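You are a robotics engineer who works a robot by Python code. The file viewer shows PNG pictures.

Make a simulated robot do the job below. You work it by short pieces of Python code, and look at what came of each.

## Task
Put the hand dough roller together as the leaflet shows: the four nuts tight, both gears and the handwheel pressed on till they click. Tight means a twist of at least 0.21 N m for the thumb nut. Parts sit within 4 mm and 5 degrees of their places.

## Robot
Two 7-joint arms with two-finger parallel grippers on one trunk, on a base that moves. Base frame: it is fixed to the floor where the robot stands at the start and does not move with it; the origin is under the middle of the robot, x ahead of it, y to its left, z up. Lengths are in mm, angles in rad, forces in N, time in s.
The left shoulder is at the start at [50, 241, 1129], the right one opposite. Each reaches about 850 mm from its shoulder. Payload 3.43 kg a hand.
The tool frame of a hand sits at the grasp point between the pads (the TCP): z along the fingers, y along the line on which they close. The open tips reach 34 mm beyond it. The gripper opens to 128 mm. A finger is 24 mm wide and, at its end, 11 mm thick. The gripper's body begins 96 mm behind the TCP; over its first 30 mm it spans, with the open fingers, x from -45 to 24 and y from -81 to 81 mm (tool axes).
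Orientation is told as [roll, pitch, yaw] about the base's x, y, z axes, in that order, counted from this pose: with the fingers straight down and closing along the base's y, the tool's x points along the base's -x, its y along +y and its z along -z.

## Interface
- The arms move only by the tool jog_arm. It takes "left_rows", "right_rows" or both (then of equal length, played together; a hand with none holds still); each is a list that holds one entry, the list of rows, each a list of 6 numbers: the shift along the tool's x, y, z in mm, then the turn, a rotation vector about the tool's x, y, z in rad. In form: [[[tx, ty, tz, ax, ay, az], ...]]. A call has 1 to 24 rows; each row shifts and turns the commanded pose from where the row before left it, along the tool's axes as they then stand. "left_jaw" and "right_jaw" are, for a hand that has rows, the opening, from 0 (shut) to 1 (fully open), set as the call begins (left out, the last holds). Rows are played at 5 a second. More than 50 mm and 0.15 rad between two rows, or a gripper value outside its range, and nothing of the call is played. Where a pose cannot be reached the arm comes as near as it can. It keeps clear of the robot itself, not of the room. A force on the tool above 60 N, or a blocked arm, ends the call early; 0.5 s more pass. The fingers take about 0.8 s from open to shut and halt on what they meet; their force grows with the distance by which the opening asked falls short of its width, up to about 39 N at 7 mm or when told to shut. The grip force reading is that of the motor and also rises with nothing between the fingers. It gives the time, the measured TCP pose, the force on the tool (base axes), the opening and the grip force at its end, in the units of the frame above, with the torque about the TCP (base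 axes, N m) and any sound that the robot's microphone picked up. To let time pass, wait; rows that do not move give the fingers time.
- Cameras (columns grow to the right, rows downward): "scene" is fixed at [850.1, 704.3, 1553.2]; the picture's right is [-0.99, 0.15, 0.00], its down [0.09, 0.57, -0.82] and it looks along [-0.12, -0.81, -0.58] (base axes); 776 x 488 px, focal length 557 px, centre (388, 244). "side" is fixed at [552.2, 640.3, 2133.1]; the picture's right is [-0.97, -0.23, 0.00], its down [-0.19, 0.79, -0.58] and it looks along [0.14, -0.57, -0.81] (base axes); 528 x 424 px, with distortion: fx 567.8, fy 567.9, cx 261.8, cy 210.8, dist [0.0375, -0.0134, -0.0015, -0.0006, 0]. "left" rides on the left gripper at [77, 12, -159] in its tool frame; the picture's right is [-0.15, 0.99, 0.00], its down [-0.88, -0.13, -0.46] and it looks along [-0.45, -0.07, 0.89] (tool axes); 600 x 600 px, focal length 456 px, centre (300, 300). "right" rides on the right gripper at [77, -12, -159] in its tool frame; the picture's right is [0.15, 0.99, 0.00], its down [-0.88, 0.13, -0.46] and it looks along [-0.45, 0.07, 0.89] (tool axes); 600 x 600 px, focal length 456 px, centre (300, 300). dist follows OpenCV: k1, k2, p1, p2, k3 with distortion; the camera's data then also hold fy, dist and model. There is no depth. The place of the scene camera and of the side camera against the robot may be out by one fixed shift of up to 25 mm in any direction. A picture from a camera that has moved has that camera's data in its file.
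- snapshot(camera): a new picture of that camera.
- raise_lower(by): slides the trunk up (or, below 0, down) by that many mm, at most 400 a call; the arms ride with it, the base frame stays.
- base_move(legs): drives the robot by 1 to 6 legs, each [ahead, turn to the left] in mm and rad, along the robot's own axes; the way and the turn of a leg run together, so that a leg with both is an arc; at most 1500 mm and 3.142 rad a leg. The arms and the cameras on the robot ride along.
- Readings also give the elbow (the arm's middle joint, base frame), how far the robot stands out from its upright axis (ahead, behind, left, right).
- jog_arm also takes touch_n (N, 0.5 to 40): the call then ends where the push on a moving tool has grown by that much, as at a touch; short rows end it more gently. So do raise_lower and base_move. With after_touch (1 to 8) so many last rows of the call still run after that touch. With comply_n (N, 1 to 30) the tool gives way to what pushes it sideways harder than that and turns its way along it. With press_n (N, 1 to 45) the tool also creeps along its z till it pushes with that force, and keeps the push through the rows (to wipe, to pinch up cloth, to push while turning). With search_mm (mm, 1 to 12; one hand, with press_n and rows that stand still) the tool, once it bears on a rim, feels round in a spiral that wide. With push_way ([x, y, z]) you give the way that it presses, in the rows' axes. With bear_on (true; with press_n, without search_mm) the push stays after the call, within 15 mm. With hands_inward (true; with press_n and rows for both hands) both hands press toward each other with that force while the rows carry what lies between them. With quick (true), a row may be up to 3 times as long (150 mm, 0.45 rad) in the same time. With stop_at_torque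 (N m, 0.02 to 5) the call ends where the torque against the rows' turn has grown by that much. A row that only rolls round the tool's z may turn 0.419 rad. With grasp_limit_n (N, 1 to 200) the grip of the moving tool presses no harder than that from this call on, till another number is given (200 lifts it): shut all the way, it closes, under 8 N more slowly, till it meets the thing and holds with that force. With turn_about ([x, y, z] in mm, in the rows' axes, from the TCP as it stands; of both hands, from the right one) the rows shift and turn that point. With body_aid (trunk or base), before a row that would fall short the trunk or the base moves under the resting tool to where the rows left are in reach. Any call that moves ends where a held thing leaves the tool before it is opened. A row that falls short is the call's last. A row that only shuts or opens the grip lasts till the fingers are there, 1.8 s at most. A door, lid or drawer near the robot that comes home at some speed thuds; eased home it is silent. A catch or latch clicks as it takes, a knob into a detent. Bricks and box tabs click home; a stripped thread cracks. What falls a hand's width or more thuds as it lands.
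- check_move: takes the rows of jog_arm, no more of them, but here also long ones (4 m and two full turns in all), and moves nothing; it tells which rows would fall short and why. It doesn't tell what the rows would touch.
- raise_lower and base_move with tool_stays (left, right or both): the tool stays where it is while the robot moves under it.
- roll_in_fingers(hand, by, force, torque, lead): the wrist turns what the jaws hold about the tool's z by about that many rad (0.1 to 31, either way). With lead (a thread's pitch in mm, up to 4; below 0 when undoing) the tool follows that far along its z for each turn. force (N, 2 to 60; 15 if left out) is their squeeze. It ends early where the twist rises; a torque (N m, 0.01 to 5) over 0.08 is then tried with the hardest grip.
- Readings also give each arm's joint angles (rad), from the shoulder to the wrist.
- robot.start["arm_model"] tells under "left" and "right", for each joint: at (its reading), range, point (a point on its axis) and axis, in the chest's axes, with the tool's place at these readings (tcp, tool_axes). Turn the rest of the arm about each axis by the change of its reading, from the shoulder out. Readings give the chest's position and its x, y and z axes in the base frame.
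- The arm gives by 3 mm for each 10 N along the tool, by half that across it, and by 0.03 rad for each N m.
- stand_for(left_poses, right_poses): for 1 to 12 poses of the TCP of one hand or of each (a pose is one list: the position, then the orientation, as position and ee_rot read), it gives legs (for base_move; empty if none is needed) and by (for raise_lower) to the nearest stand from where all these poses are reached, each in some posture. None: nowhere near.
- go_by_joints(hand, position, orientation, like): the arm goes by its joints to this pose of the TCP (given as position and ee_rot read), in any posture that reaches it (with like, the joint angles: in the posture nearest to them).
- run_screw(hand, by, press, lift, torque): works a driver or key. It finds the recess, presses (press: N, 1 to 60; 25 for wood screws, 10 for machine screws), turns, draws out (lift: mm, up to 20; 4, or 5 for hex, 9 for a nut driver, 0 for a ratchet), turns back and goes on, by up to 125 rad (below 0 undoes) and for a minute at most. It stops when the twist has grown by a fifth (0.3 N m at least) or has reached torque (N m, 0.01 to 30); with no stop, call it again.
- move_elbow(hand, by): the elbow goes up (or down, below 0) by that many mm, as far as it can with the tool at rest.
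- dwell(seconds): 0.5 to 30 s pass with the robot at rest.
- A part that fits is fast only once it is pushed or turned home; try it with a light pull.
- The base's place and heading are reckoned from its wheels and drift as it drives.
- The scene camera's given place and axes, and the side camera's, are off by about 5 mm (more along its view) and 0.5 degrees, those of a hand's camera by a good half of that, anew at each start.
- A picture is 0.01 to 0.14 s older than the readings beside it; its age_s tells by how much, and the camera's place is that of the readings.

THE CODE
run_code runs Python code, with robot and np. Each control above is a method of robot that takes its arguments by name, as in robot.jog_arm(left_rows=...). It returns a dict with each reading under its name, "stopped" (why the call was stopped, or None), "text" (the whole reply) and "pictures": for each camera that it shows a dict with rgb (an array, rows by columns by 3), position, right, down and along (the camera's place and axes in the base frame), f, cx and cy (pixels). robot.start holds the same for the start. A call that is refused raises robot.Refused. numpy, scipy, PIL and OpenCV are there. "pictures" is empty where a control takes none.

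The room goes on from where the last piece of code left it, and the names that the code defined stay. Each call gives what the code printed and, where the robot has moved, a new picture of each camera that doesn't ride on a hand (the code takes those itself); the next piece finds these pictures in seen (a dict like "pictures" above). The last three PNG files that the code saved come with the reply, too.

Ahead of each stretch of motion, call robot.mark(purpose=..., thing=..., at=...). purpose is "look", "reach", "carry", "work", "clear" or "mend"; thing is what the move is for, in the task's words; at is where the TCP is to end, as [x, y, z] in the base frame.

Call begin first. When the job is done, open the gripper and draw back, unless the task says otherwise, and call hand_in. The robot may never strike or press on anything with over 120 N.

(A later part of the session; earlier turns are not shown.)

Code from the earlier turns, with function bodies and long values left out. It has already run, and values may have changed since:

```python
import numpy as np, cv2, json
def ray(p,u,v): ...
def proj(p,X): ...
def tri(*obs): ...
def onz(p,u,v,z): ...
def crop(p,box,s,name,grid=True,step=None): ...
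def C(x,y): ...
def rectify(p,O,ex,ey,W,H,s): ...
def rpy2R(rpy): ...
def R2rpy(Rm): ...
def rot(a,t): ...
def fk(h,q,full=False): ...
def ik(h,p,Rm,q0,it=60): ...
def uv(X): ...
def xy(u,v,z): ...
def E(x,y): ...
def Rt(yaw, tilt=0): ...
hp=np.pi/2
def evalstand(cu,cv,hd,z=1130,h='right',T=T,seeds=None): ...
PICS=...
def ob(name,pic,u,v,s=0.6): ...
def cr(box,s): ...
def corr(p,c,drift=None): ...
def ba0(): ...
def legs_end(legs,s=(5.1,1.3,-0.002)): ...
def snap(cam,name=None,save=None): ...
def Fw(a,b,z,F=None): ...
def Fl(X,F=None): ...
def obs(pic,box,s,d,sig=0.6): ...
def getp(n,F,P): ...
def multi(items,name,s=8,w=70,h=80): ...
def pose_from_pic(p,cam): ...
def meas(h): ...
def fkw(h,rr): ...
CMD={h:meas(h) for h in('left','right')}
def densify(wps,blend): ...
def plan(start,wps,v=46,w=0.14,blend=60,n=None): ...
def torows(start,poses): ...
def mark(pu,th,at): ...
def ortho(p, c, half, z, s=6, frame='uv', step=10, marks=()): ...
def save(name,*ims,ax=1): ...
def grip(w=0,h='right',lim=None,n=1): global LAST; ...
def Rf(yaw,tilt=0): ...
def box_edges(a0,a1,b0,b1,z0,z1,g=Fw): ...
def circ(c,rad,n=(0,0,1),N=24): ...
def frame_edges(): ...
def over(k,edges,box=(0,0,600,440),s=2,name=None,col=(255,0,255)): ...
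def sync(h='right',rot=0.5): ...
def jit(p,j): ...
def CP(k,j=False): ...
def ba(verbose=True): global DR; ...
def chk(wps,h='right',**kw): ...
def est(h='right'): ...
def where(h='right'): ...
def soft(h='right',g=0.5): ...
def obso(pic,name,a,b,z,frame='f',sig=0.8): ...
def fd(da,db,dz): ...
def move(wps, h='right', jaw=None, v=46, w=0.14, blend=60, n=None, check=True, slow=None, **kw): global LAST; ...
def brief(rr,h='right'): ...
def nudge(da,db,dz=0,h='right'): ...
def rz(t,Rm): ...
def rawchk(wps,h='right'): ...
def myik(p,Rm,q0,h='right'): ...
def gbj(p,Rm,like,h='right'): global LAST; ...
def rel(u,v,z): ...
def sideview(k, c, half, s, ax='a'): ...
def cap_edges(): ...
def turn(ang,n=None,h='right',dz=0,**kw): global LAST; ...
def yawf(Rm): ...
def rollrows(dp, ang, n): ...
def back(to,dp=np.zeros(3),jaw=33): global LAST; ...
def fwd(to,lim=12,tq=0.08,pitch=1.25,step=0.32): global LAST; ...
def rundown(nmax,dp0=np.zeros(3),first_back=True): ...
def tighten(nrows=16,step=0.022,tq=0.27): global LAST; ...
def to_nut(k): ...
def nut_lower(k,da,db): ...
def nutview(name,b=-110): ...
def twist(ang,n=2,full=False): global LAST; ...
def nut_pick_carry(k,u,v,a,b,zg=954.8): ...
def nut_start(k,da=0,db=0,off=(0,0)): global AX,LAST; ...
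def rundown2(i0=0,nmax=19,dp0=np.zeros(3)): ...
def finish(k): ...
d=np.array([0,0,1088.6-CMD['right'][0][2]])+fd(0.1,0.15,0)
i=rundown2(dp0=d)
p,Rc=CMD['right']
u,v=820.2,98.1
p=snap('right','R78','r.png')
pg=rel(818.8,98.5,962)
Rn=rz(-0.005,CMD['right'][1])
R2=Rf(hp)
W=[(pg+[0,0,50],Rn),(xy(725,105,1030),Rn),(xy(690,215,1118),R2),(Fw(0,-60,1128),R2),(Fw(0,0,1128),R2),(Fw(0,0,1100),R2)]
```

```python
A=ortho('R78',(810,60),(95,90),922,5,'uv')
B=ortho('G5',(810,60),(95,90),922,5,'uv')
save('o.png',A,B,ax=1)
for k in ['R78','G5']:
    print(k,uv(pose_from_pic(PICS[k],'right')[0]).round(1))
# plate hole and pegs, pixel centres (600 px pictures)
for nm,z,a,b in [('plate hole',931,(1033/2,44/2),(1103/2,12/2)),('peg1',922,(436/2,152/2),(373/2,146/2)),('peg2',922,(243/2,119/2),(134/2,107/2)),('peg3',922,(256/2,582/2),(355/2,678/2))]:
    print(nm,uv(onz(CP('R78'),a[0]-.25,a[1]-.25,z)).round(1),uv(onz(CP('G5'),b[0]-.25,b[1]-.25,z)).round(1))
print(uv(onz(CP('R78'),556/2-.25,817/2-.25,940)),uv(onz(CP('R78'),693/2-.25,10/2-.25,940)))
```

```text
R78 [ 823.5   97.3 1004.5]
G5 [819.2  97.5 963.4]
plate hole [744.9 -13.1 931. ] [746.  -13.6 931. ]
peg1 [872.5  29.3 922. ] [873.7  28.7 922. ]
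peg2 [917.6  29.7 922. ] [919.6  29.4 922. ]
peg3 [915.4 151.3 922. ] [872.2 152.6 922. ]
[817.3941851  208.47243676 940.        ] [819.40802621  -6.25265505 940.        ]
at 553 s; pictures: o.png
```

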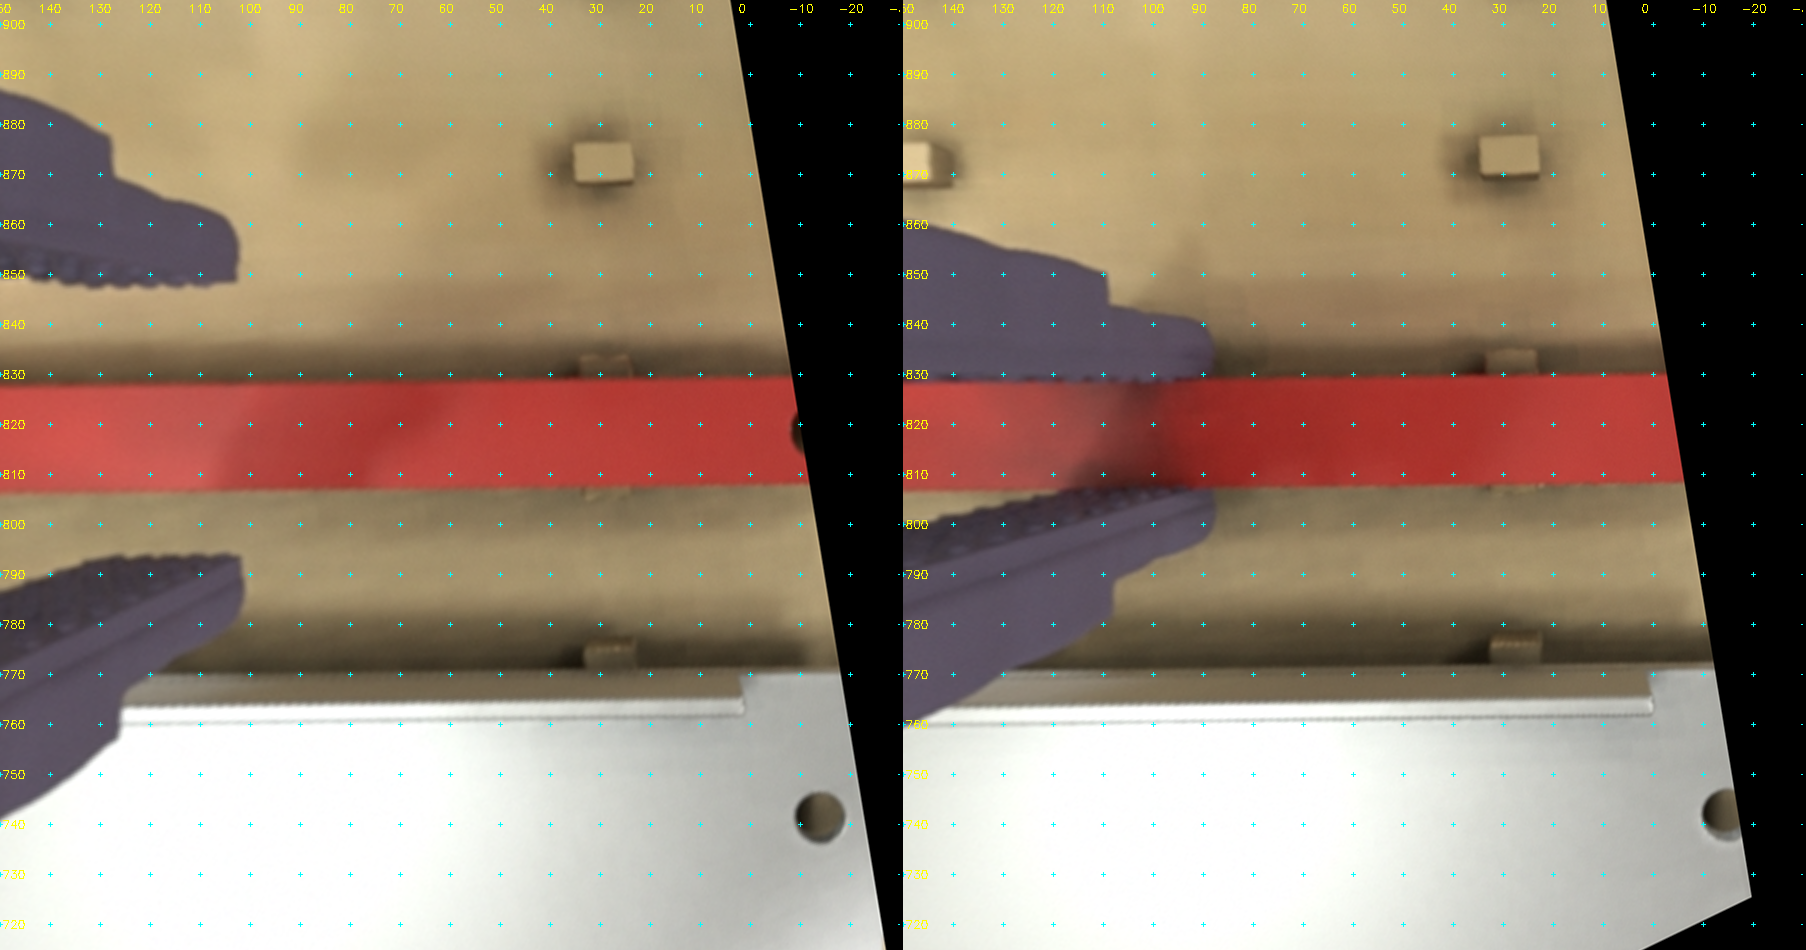

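```python
mark('carry','red bar',Fw(0,-0.5,1079))
W=[(pg+[0,0,50],Rn),(xy(728,105,1030),Rn),(xy(692,200,1120),R2),(Fw(0,-70,1130),R2),(Fw(0,-0.5,1128),R2),(Fw(0,-0.5,1099),R2)]
move(W,blend=[25,45,45,30,14],v=40,slow=(12,5))
p=snap('right','R79','r.png');snap('left','L79');snap('scene','S13')
crop(CP('S13'),(270,230,450,440),6,'s.png')
save('o.png',ortho('R79',(0,0),(70,135),1044,4,'f'))
```

```text
t557.0 right F(a,b,z)[-0.3  0.5  0.4] M[-0.03  0.01 -0.02] w19.0 g39.1 q[ 1.87  0.45 -1.53  1.51  1.83 -1.75  0.15] []
   at uv[ 665.6  462.  1098.1] frame[  -1.     1.5 1098.1] -cmd(uv): [-0.9  2.  -0.9][2 2 1] [-1.1  0.8 -0.6][ 1  0 -1] [ 0.1 -0.5 -0.9][ 1  3 -2]
at 557 s; pictures: scene, side, r.png, s.png, o.png
```

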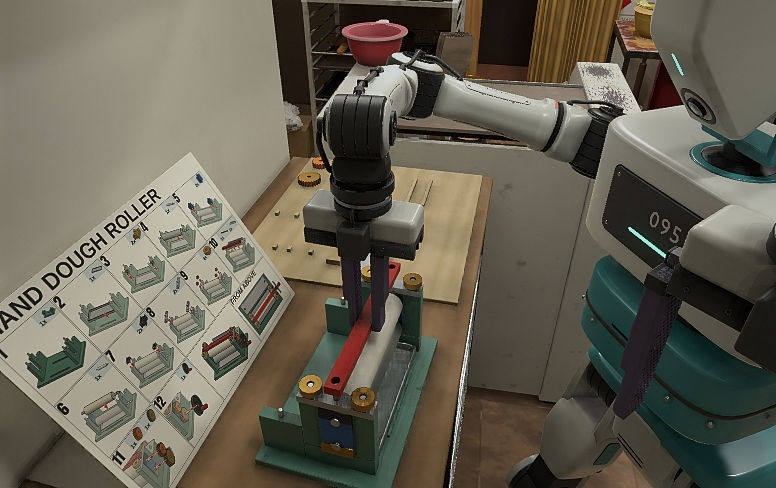

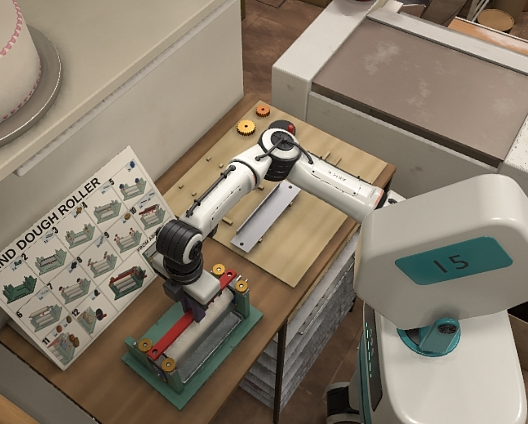

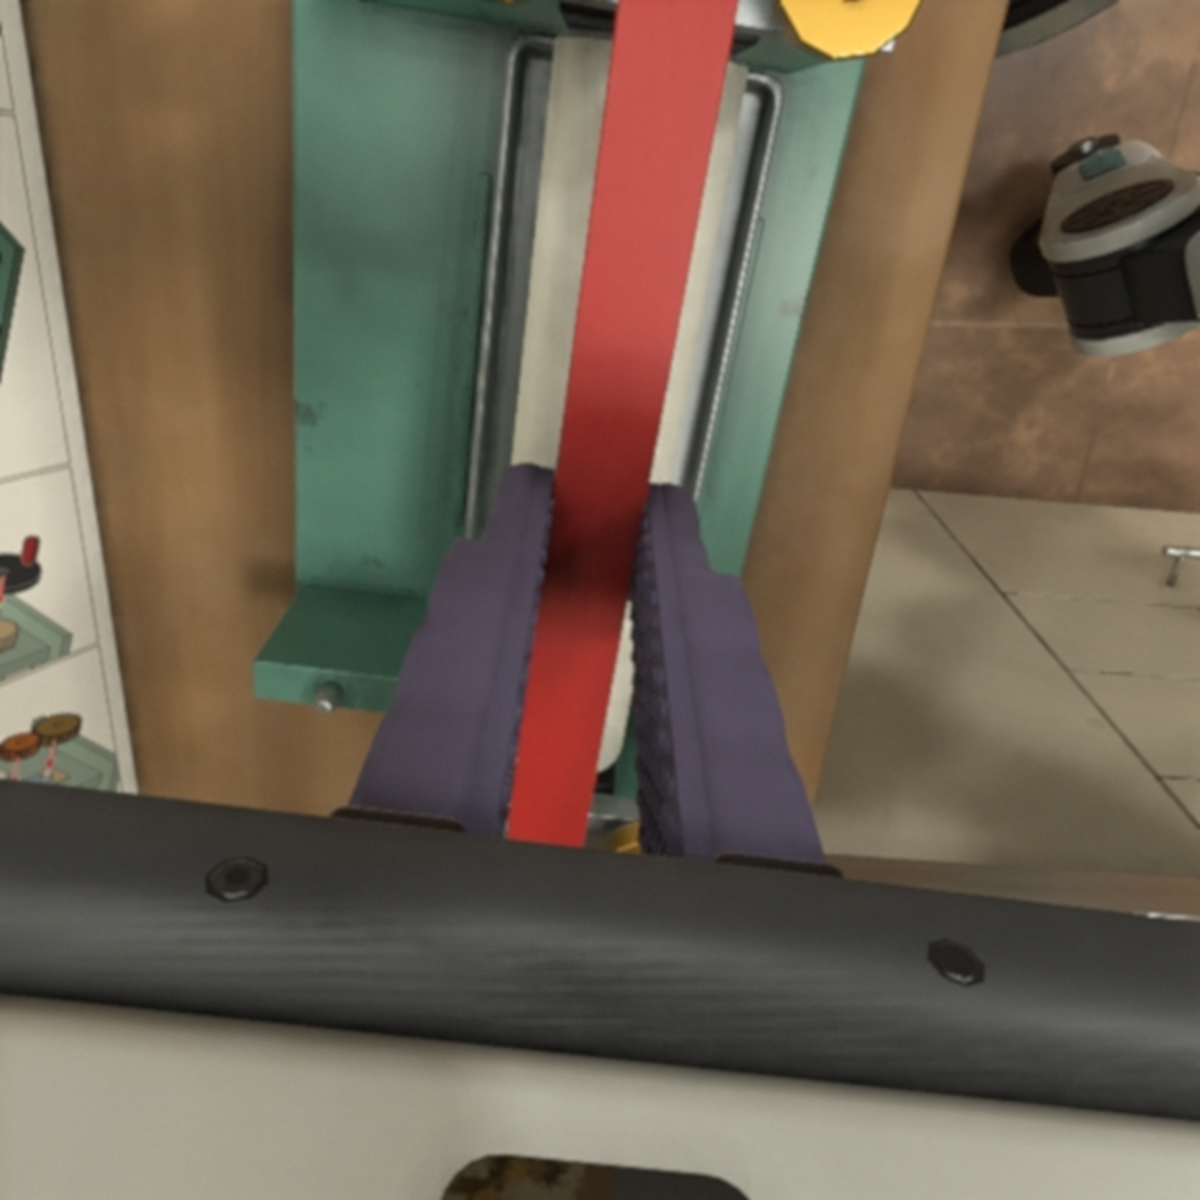

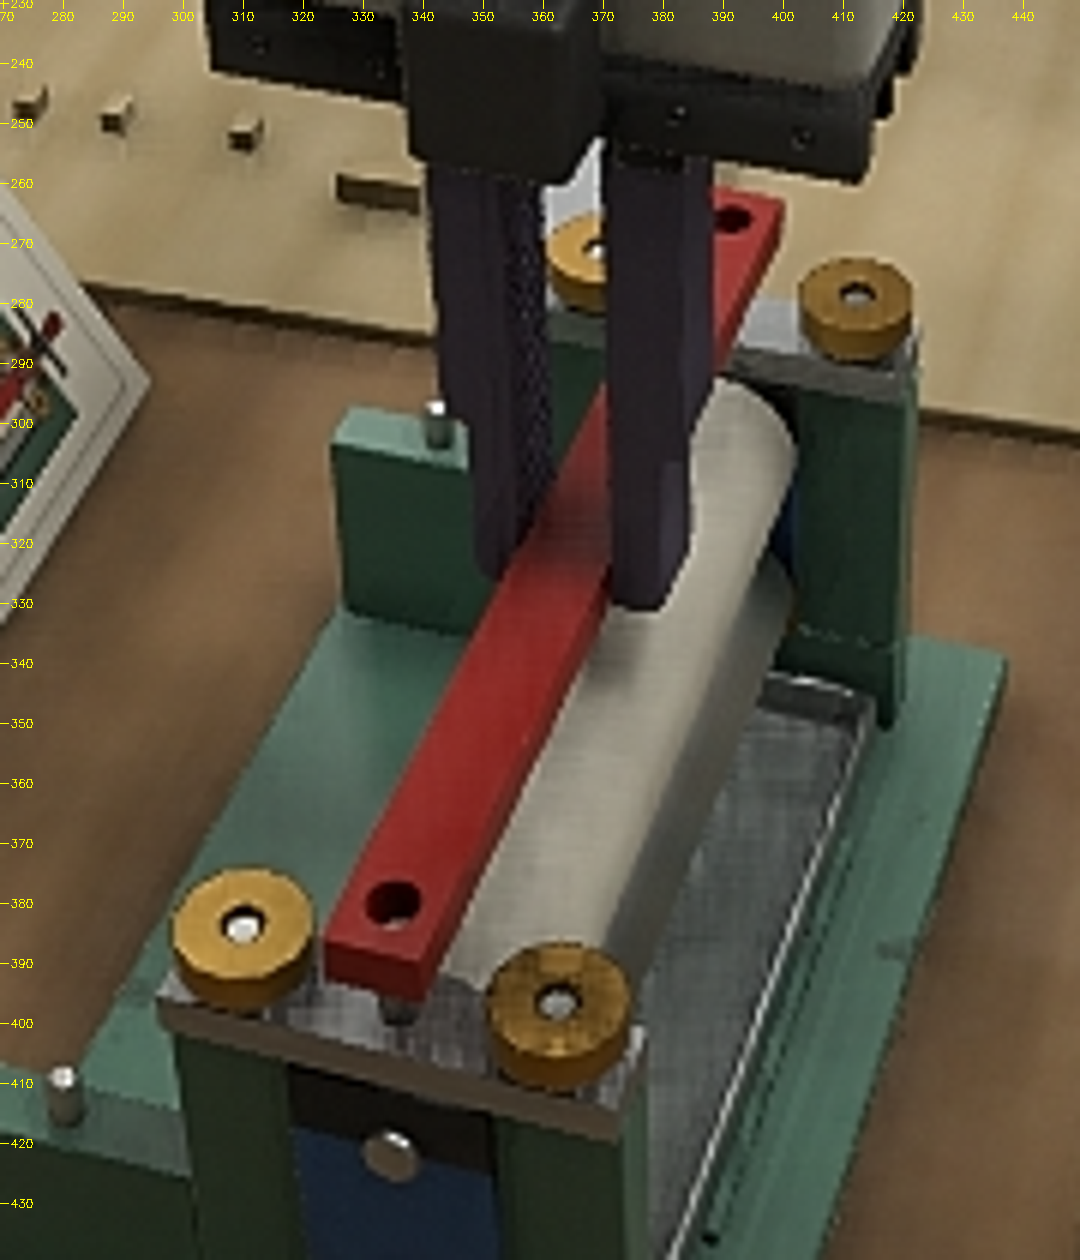

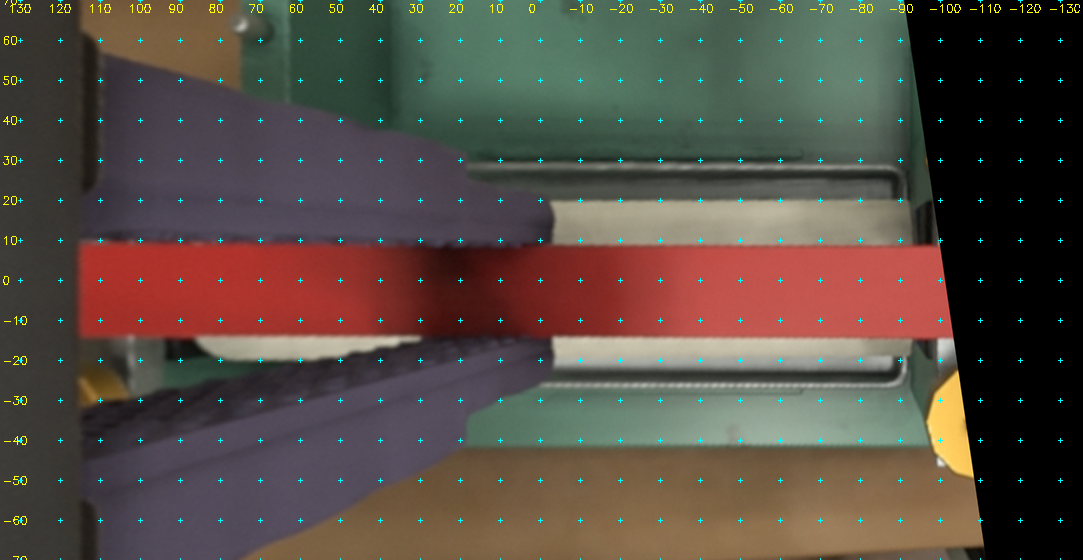

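```python
pm=meas('right')[0];zb=pm[2]-23.4
A=ortho('R79',(0,-75),(52,40),zb,7,'f',step=5)
B=ortho('R79',(0,-75),(52,40),1059,7,'f',step=5,marks=[(-32,-110,13.3),(32,-110,13.3)])
C=ortho('R79',(0,-75),(52,40),1044,7,'f',step=5)
save('o.png',A,B,C,ax=1)
A=ortho('R79',(0,90),(52,30),zb,7,'f',step=5)
B=ortho('R79',(0,90),(52,30),1059,7,'f',step=5,marks=[(-32,110,13.3),(32,110,13.3)])
C=ortho('R79',(0,90),(52,30),1044,7,'f',step=5)
D=ortho('R79',(60,100),(52,30),994.6,7,'f',step=5,marks=[(77.8,110,3)])
save('o2.png',A,B,C,D,ax=1)
# scene camera: bar holes against nut centres
S=CP('S13')
for nm,px,z in [('L hole',(335.1,379.8),zb),('R hole',(391.5,266.1),zb),('L back nut',(310,383.6),1059),('L front nut',(362.7,396.5),1059),('R front nut',(412.3,278.6),1059),('R back nut',(369.6,271),1059)]:
    print(nm,Fl(onz(S,px[0]-0.5,px[1]-0.5,z)).round(1))
```

```text
L hole [   1.1  109.9 1074.7]
R hole [  -0.2 -109.6 1074.7]
L back nut [  32.6  110.9 1059. ]
L front nut [ -31.7  111.1 1059. ]
R front nut [ -31.4 -109.5 1059. ]
R back nut [  32.9 -108.8 1059. ]
at 557 s; pictures: o.png, o2.png
```

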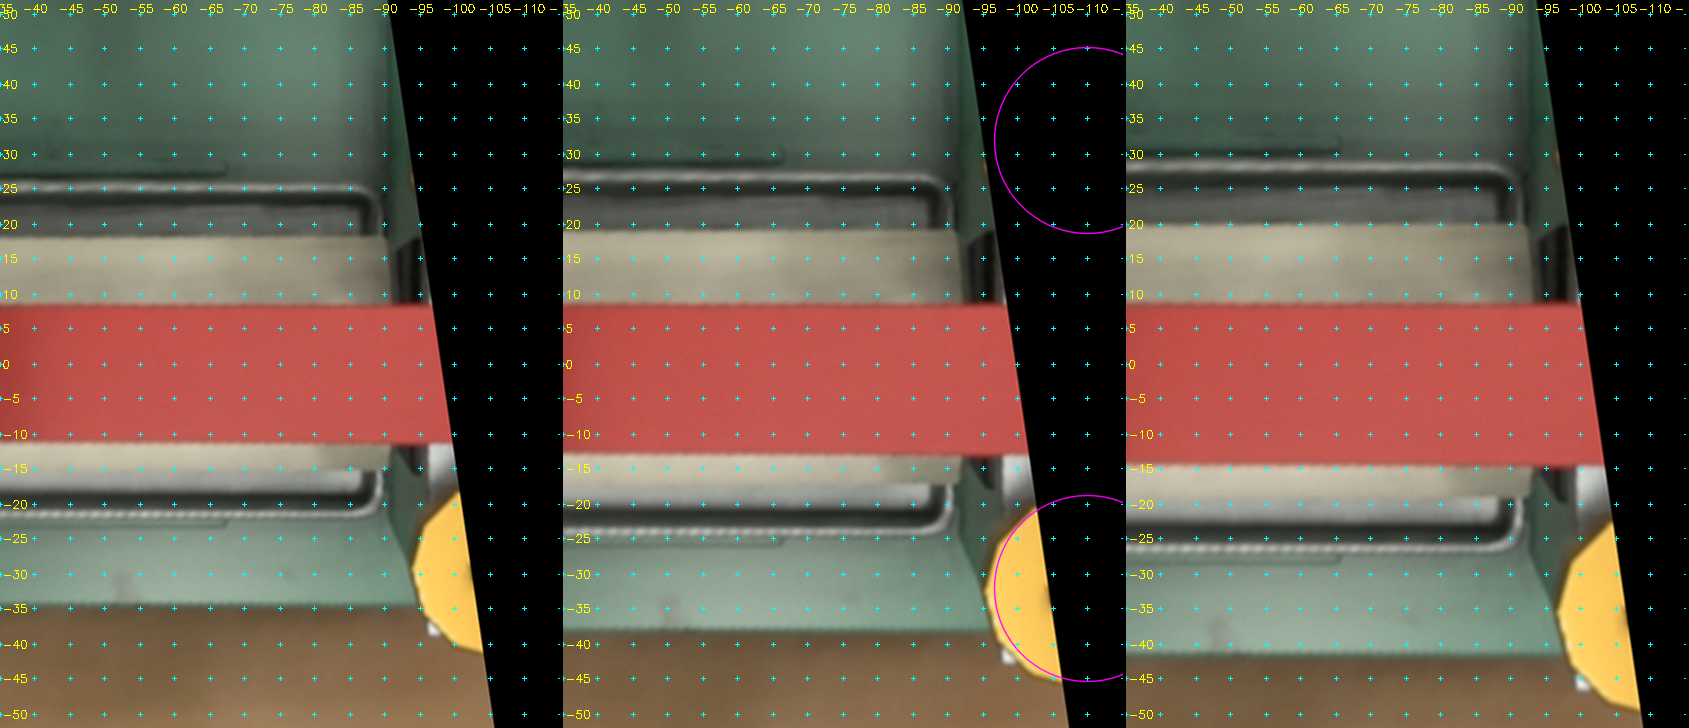

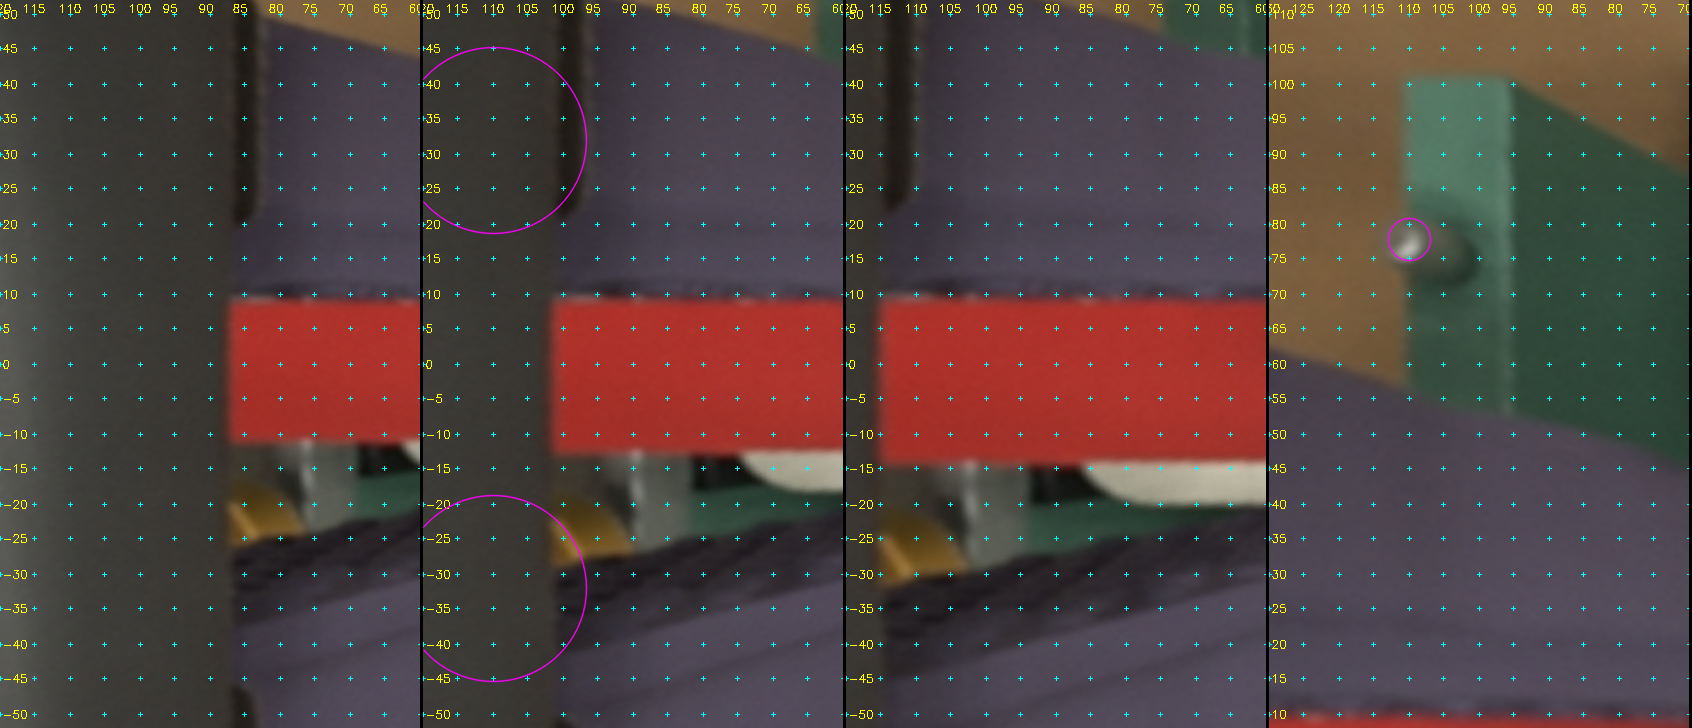

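```python
p1,Rn=nudge(0.5,-0.3,-3);p2=p1.copy();p2[2]=1074
move([(p1,Rn),(p2,Rn)],v=3.5,blend=1,check=False,touch_n=5)
p=snap('right','R80','r.png');snap('scene','S14')
crop(CP('S14'),(270,230,450,440),6,'s.png')
```

```text
t559.2 right F(a,b,z)[ 0.4 -0.1 -0.4] M[-0.   -0.02  0.01] w19.0 g39.2 q[ 1.83  0.46 -1.54  1.53  1.8  -1.73  0.16] ["stopped in row 9 (right hand): the force on the tool changed by as much as was asked; the commanded pose now lies on the row's line, as far along as the tool go"]
   at uv[ 665.8  459.8 1079.8] frame[  -0.7   -0.8 1079.8] -cmd(uv): [-1.2  0.1  0. ][-3  3  0] [-1.4  0.1  0.3][-4  2 -1] [-0.4 -1.1 -1. ][-5  3  0]
at 559 s; pictures: scene, side, r.png, s.png
```

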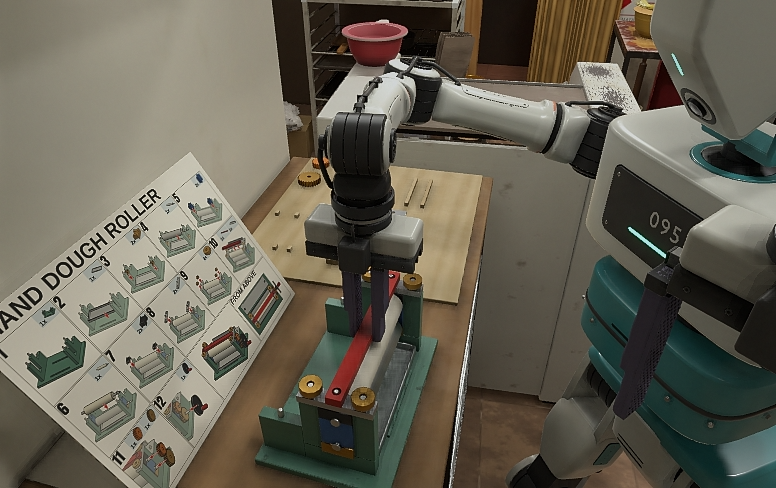

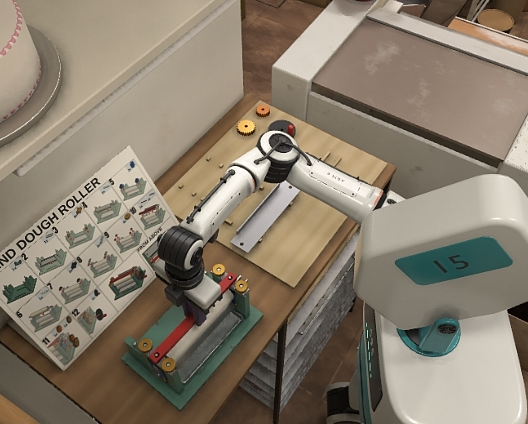

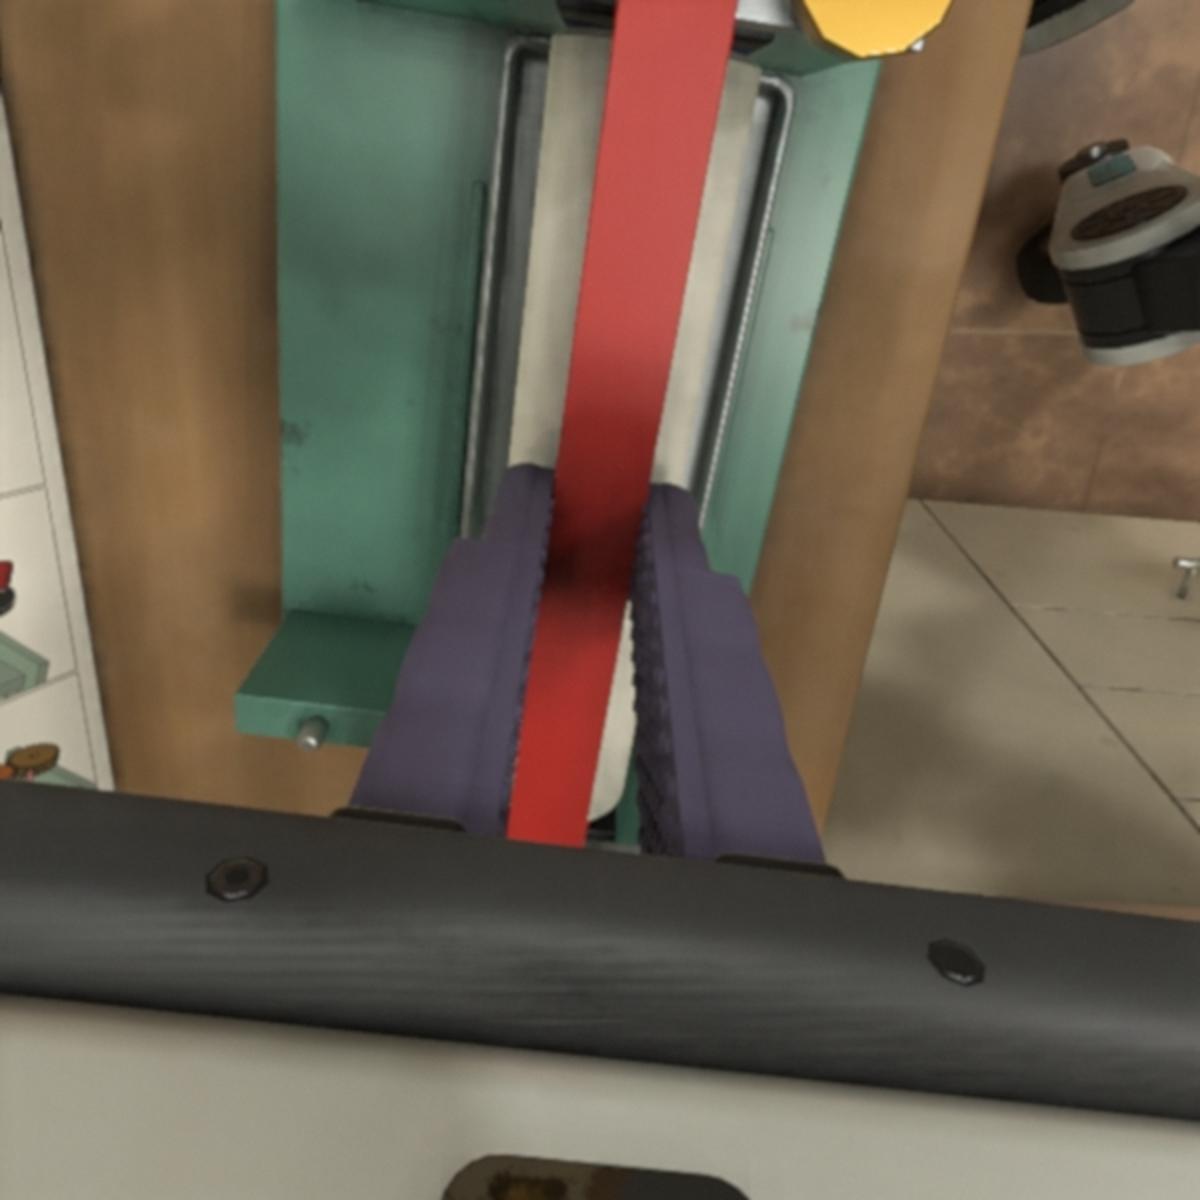

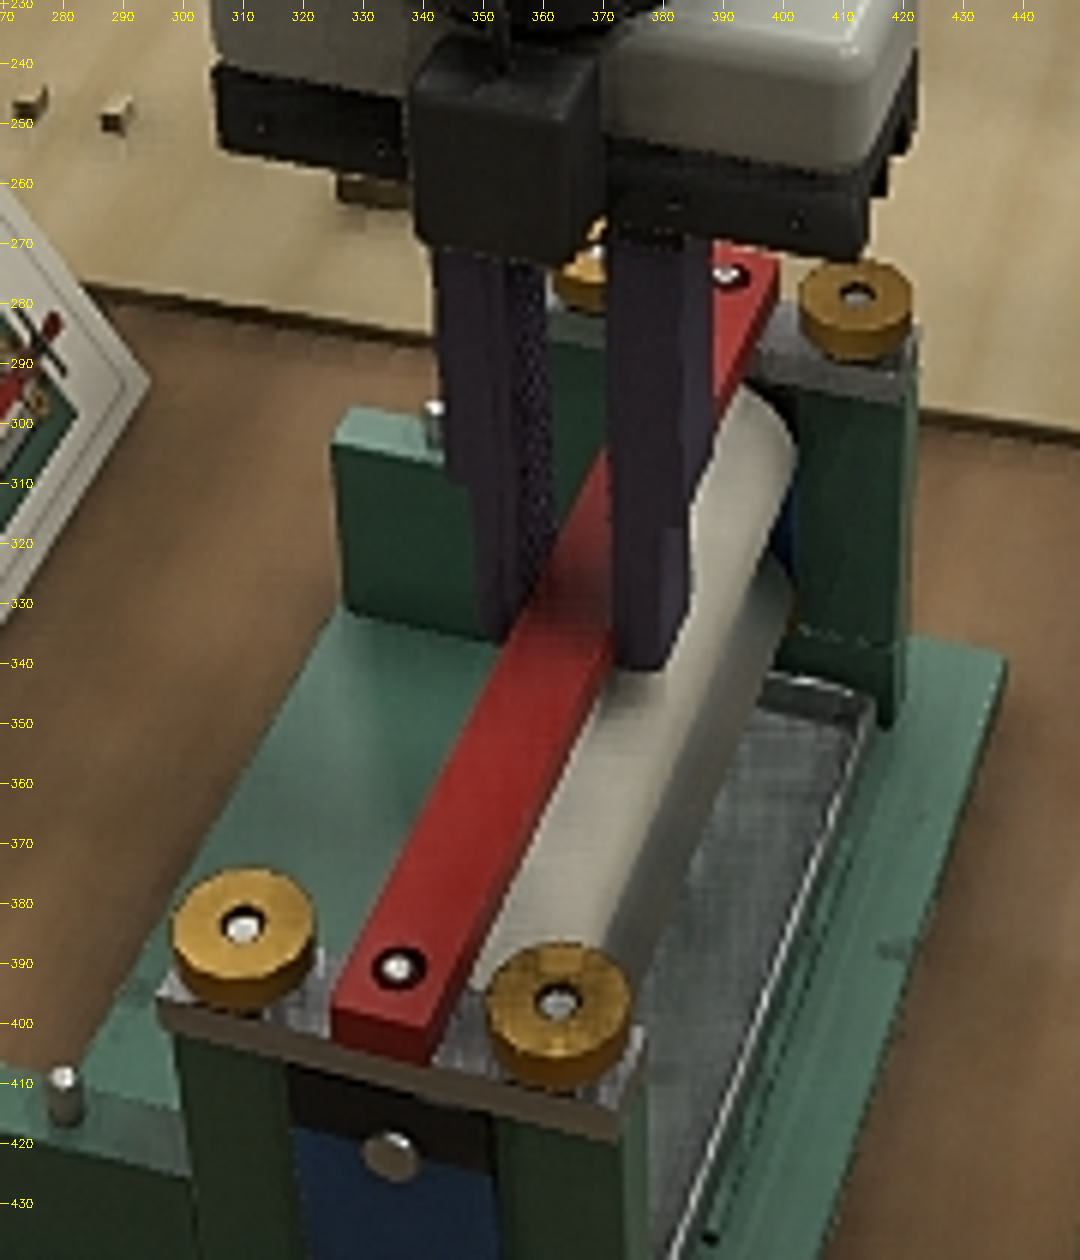

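```python
p,Rc=CMD['right']
Rn=Rt(hp+0.012);u,v=744.5,96.5
mark('clear','red bar',p+[0,0,42])
grip(32,lim=200)
mark('reach','feed plate',xy(u,v,960))
move([(np.r_[p[:2],1126],Rc),(xy(690,270,1126),Rc),(xy(u,v,1040),Rn),(xy(u,v,1006),Rn)],jaw=74,blend=[22,70,30],slow=(8,5))
p=snap('right','R81','r.png')
save('o.png',ortho('R81',(745,98),(50,135),931,5,'uv'))
```

```text
t560.0 right F(a,b,z)[ 0.1  0.3 -0.5] M[-0.02  0.   -0.01] w31.9 g0.0 q[ 1.83  0.46 -1.54  1.53  1.8  -1.73  0.16] []
t563.1 right F(a,b,z)[ 0.7  0.7 -0.5] M[ 0.01 -0.02 -0.05] w73.8 g0.3 q[ 1.76  1.59 -1.58  1.99  1.64 -1.74 -0.58] []
   at uv[ 745.4   96.8 1006.3] frame[  96.2 -359.5 1006.3] -cmd(uv): [0.9 0.3 0.3][-6  3 -2] [ 0.9  0.4 -0.1][-4  4 -1] [-0.4  1.1  0.8][-5  5  0]
at 563 s; pictures: scene, side, r.png, o.png
```

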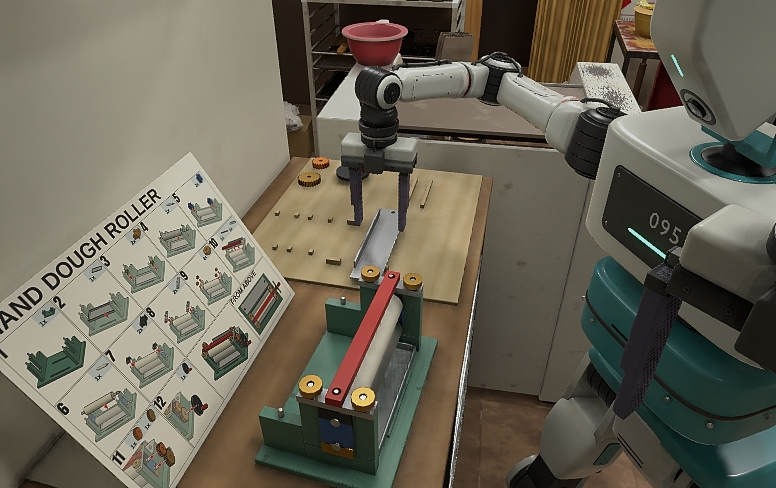

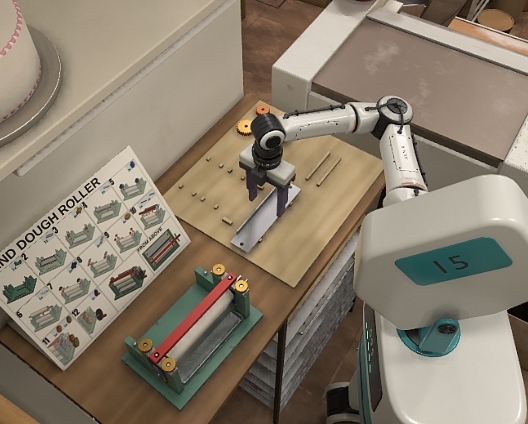

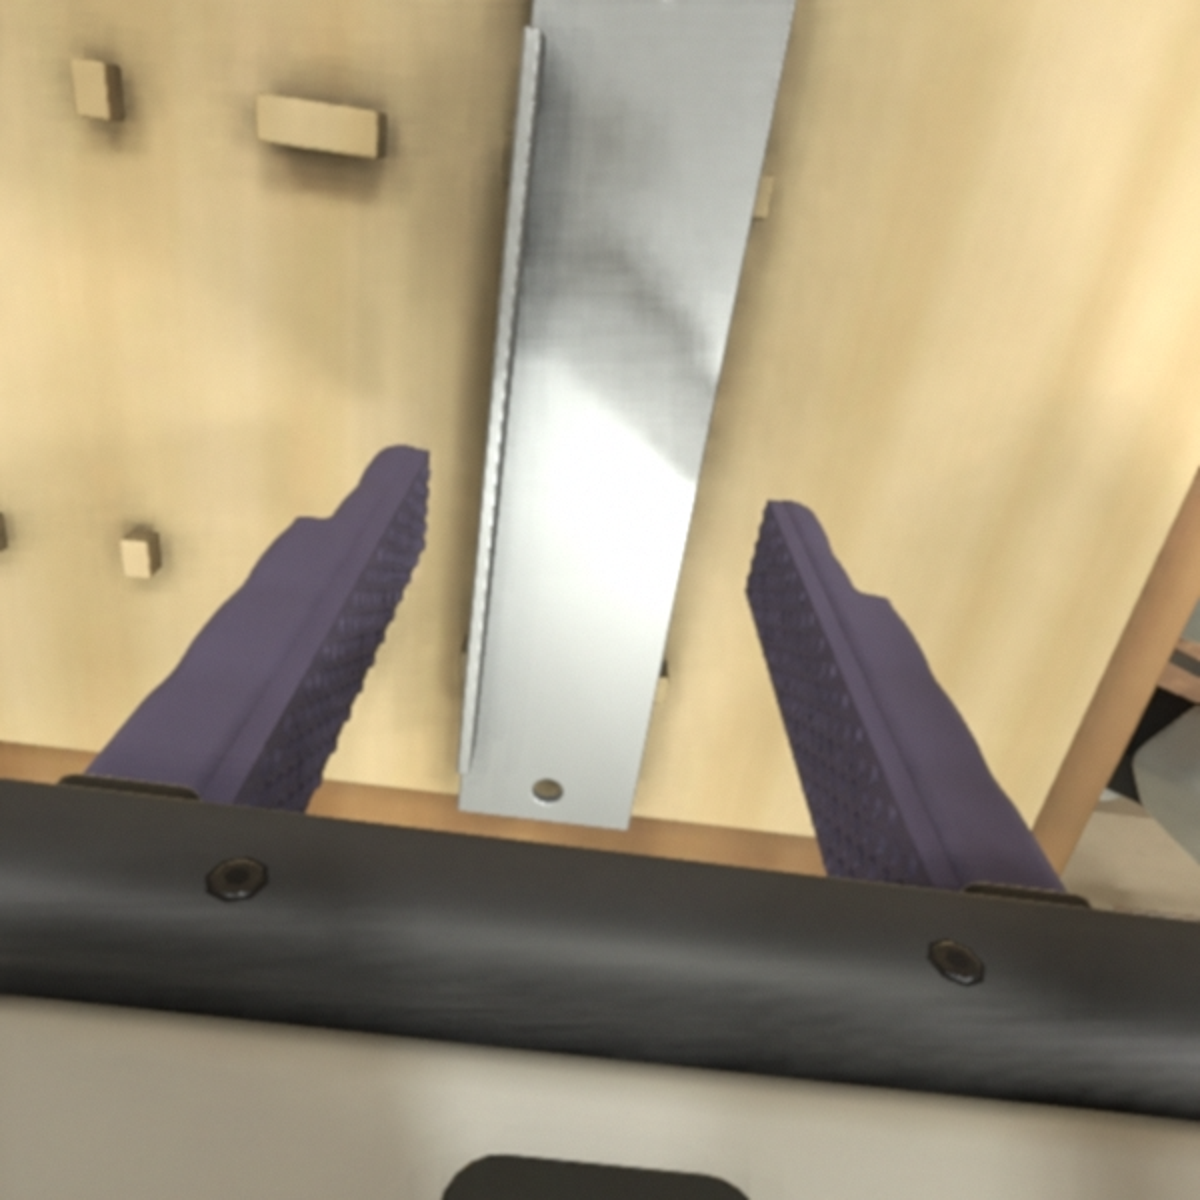

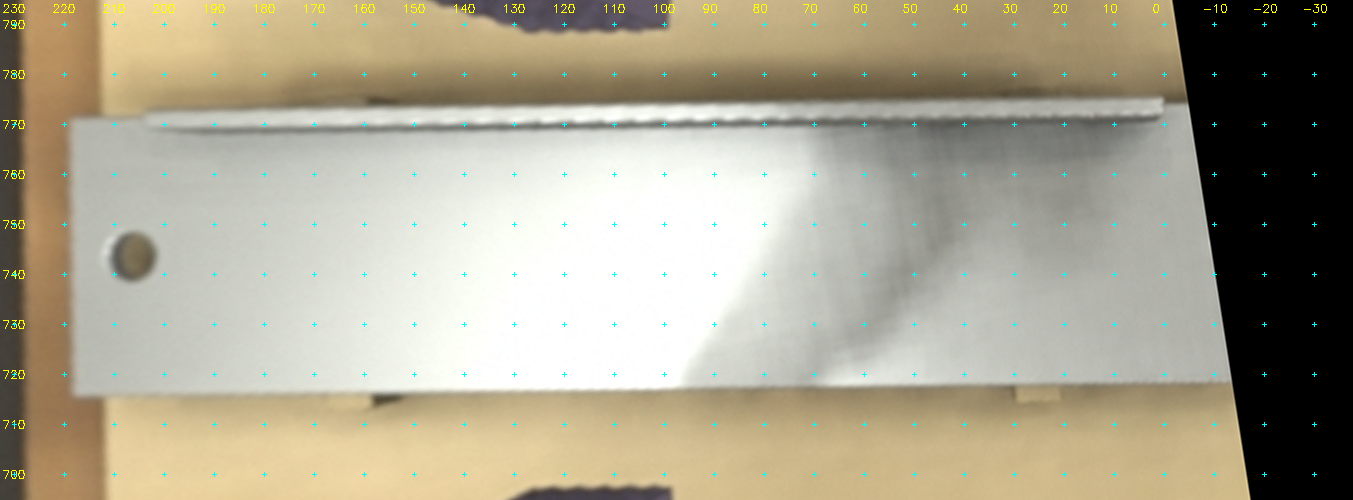

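```python
pg=rel(745.0,96.3,959.5);Rn=rz(0.001,CMD['right'][1])
move([(pg,Rn)],v=16,check=False)
grip(0,lim=200)
snap('right','G6','r.png')
R2=Rf(hp)
W=[(pg+[0,0,50],Rn),(xy(722,110,1032),Rn),(xy(715,200,1120),R2),(Fw(72,-90,1128),R2),(Fw(79,0,1122),R2),(Fw(77.8,0,1036),R2)]
chk(W,blend=[25,45,45,30,20])
for k in ['R81','G6']:
    print(k,uv(pose_from_pic(PICS[k],'right')[0]).round(1))
save('o.png',ortho('R81',(790,40),(95,50),922,5,'uv'),ortho('G6',(790,40),(95,50),922,5,'uv'),ortho('G6',(790,40),(95,50),931,5,'uv'),ax=1)
```

```text
t564.4 right F(a,b,z)[-0.4  0.6  0.3] M[ 0.01  0.   -0.03] w73.8 g0.0 q[ 1.67  1.61 -1.64  2.    1.58 -1.6  -0.6 ] []
   at uv[745.1  95.3 960. ] frame[  96. -361.  960.] -cmd(uv): [ 1.  -0.7  0.5][-5  2 -1] [ 1.1 -1.   0.8][-4  4 -2] [ 0.3 -0.1  1.4][-5  4 -2]
t565.7 right F(a,b,z)[ 0.2  0.7 -0.8] M[-0.01  0.    0.  ] w55.4 g39.1 q[ 1.66  1.61 -1.64  2.01  1.58 -1.6  -0.6 ] []
14 every row is in reach
R81 [ 745.4   96.8 1006.3]
G6 [745.   95.4 960. ]
at 566 s; pictures: scene, side, r.png, o.png
```

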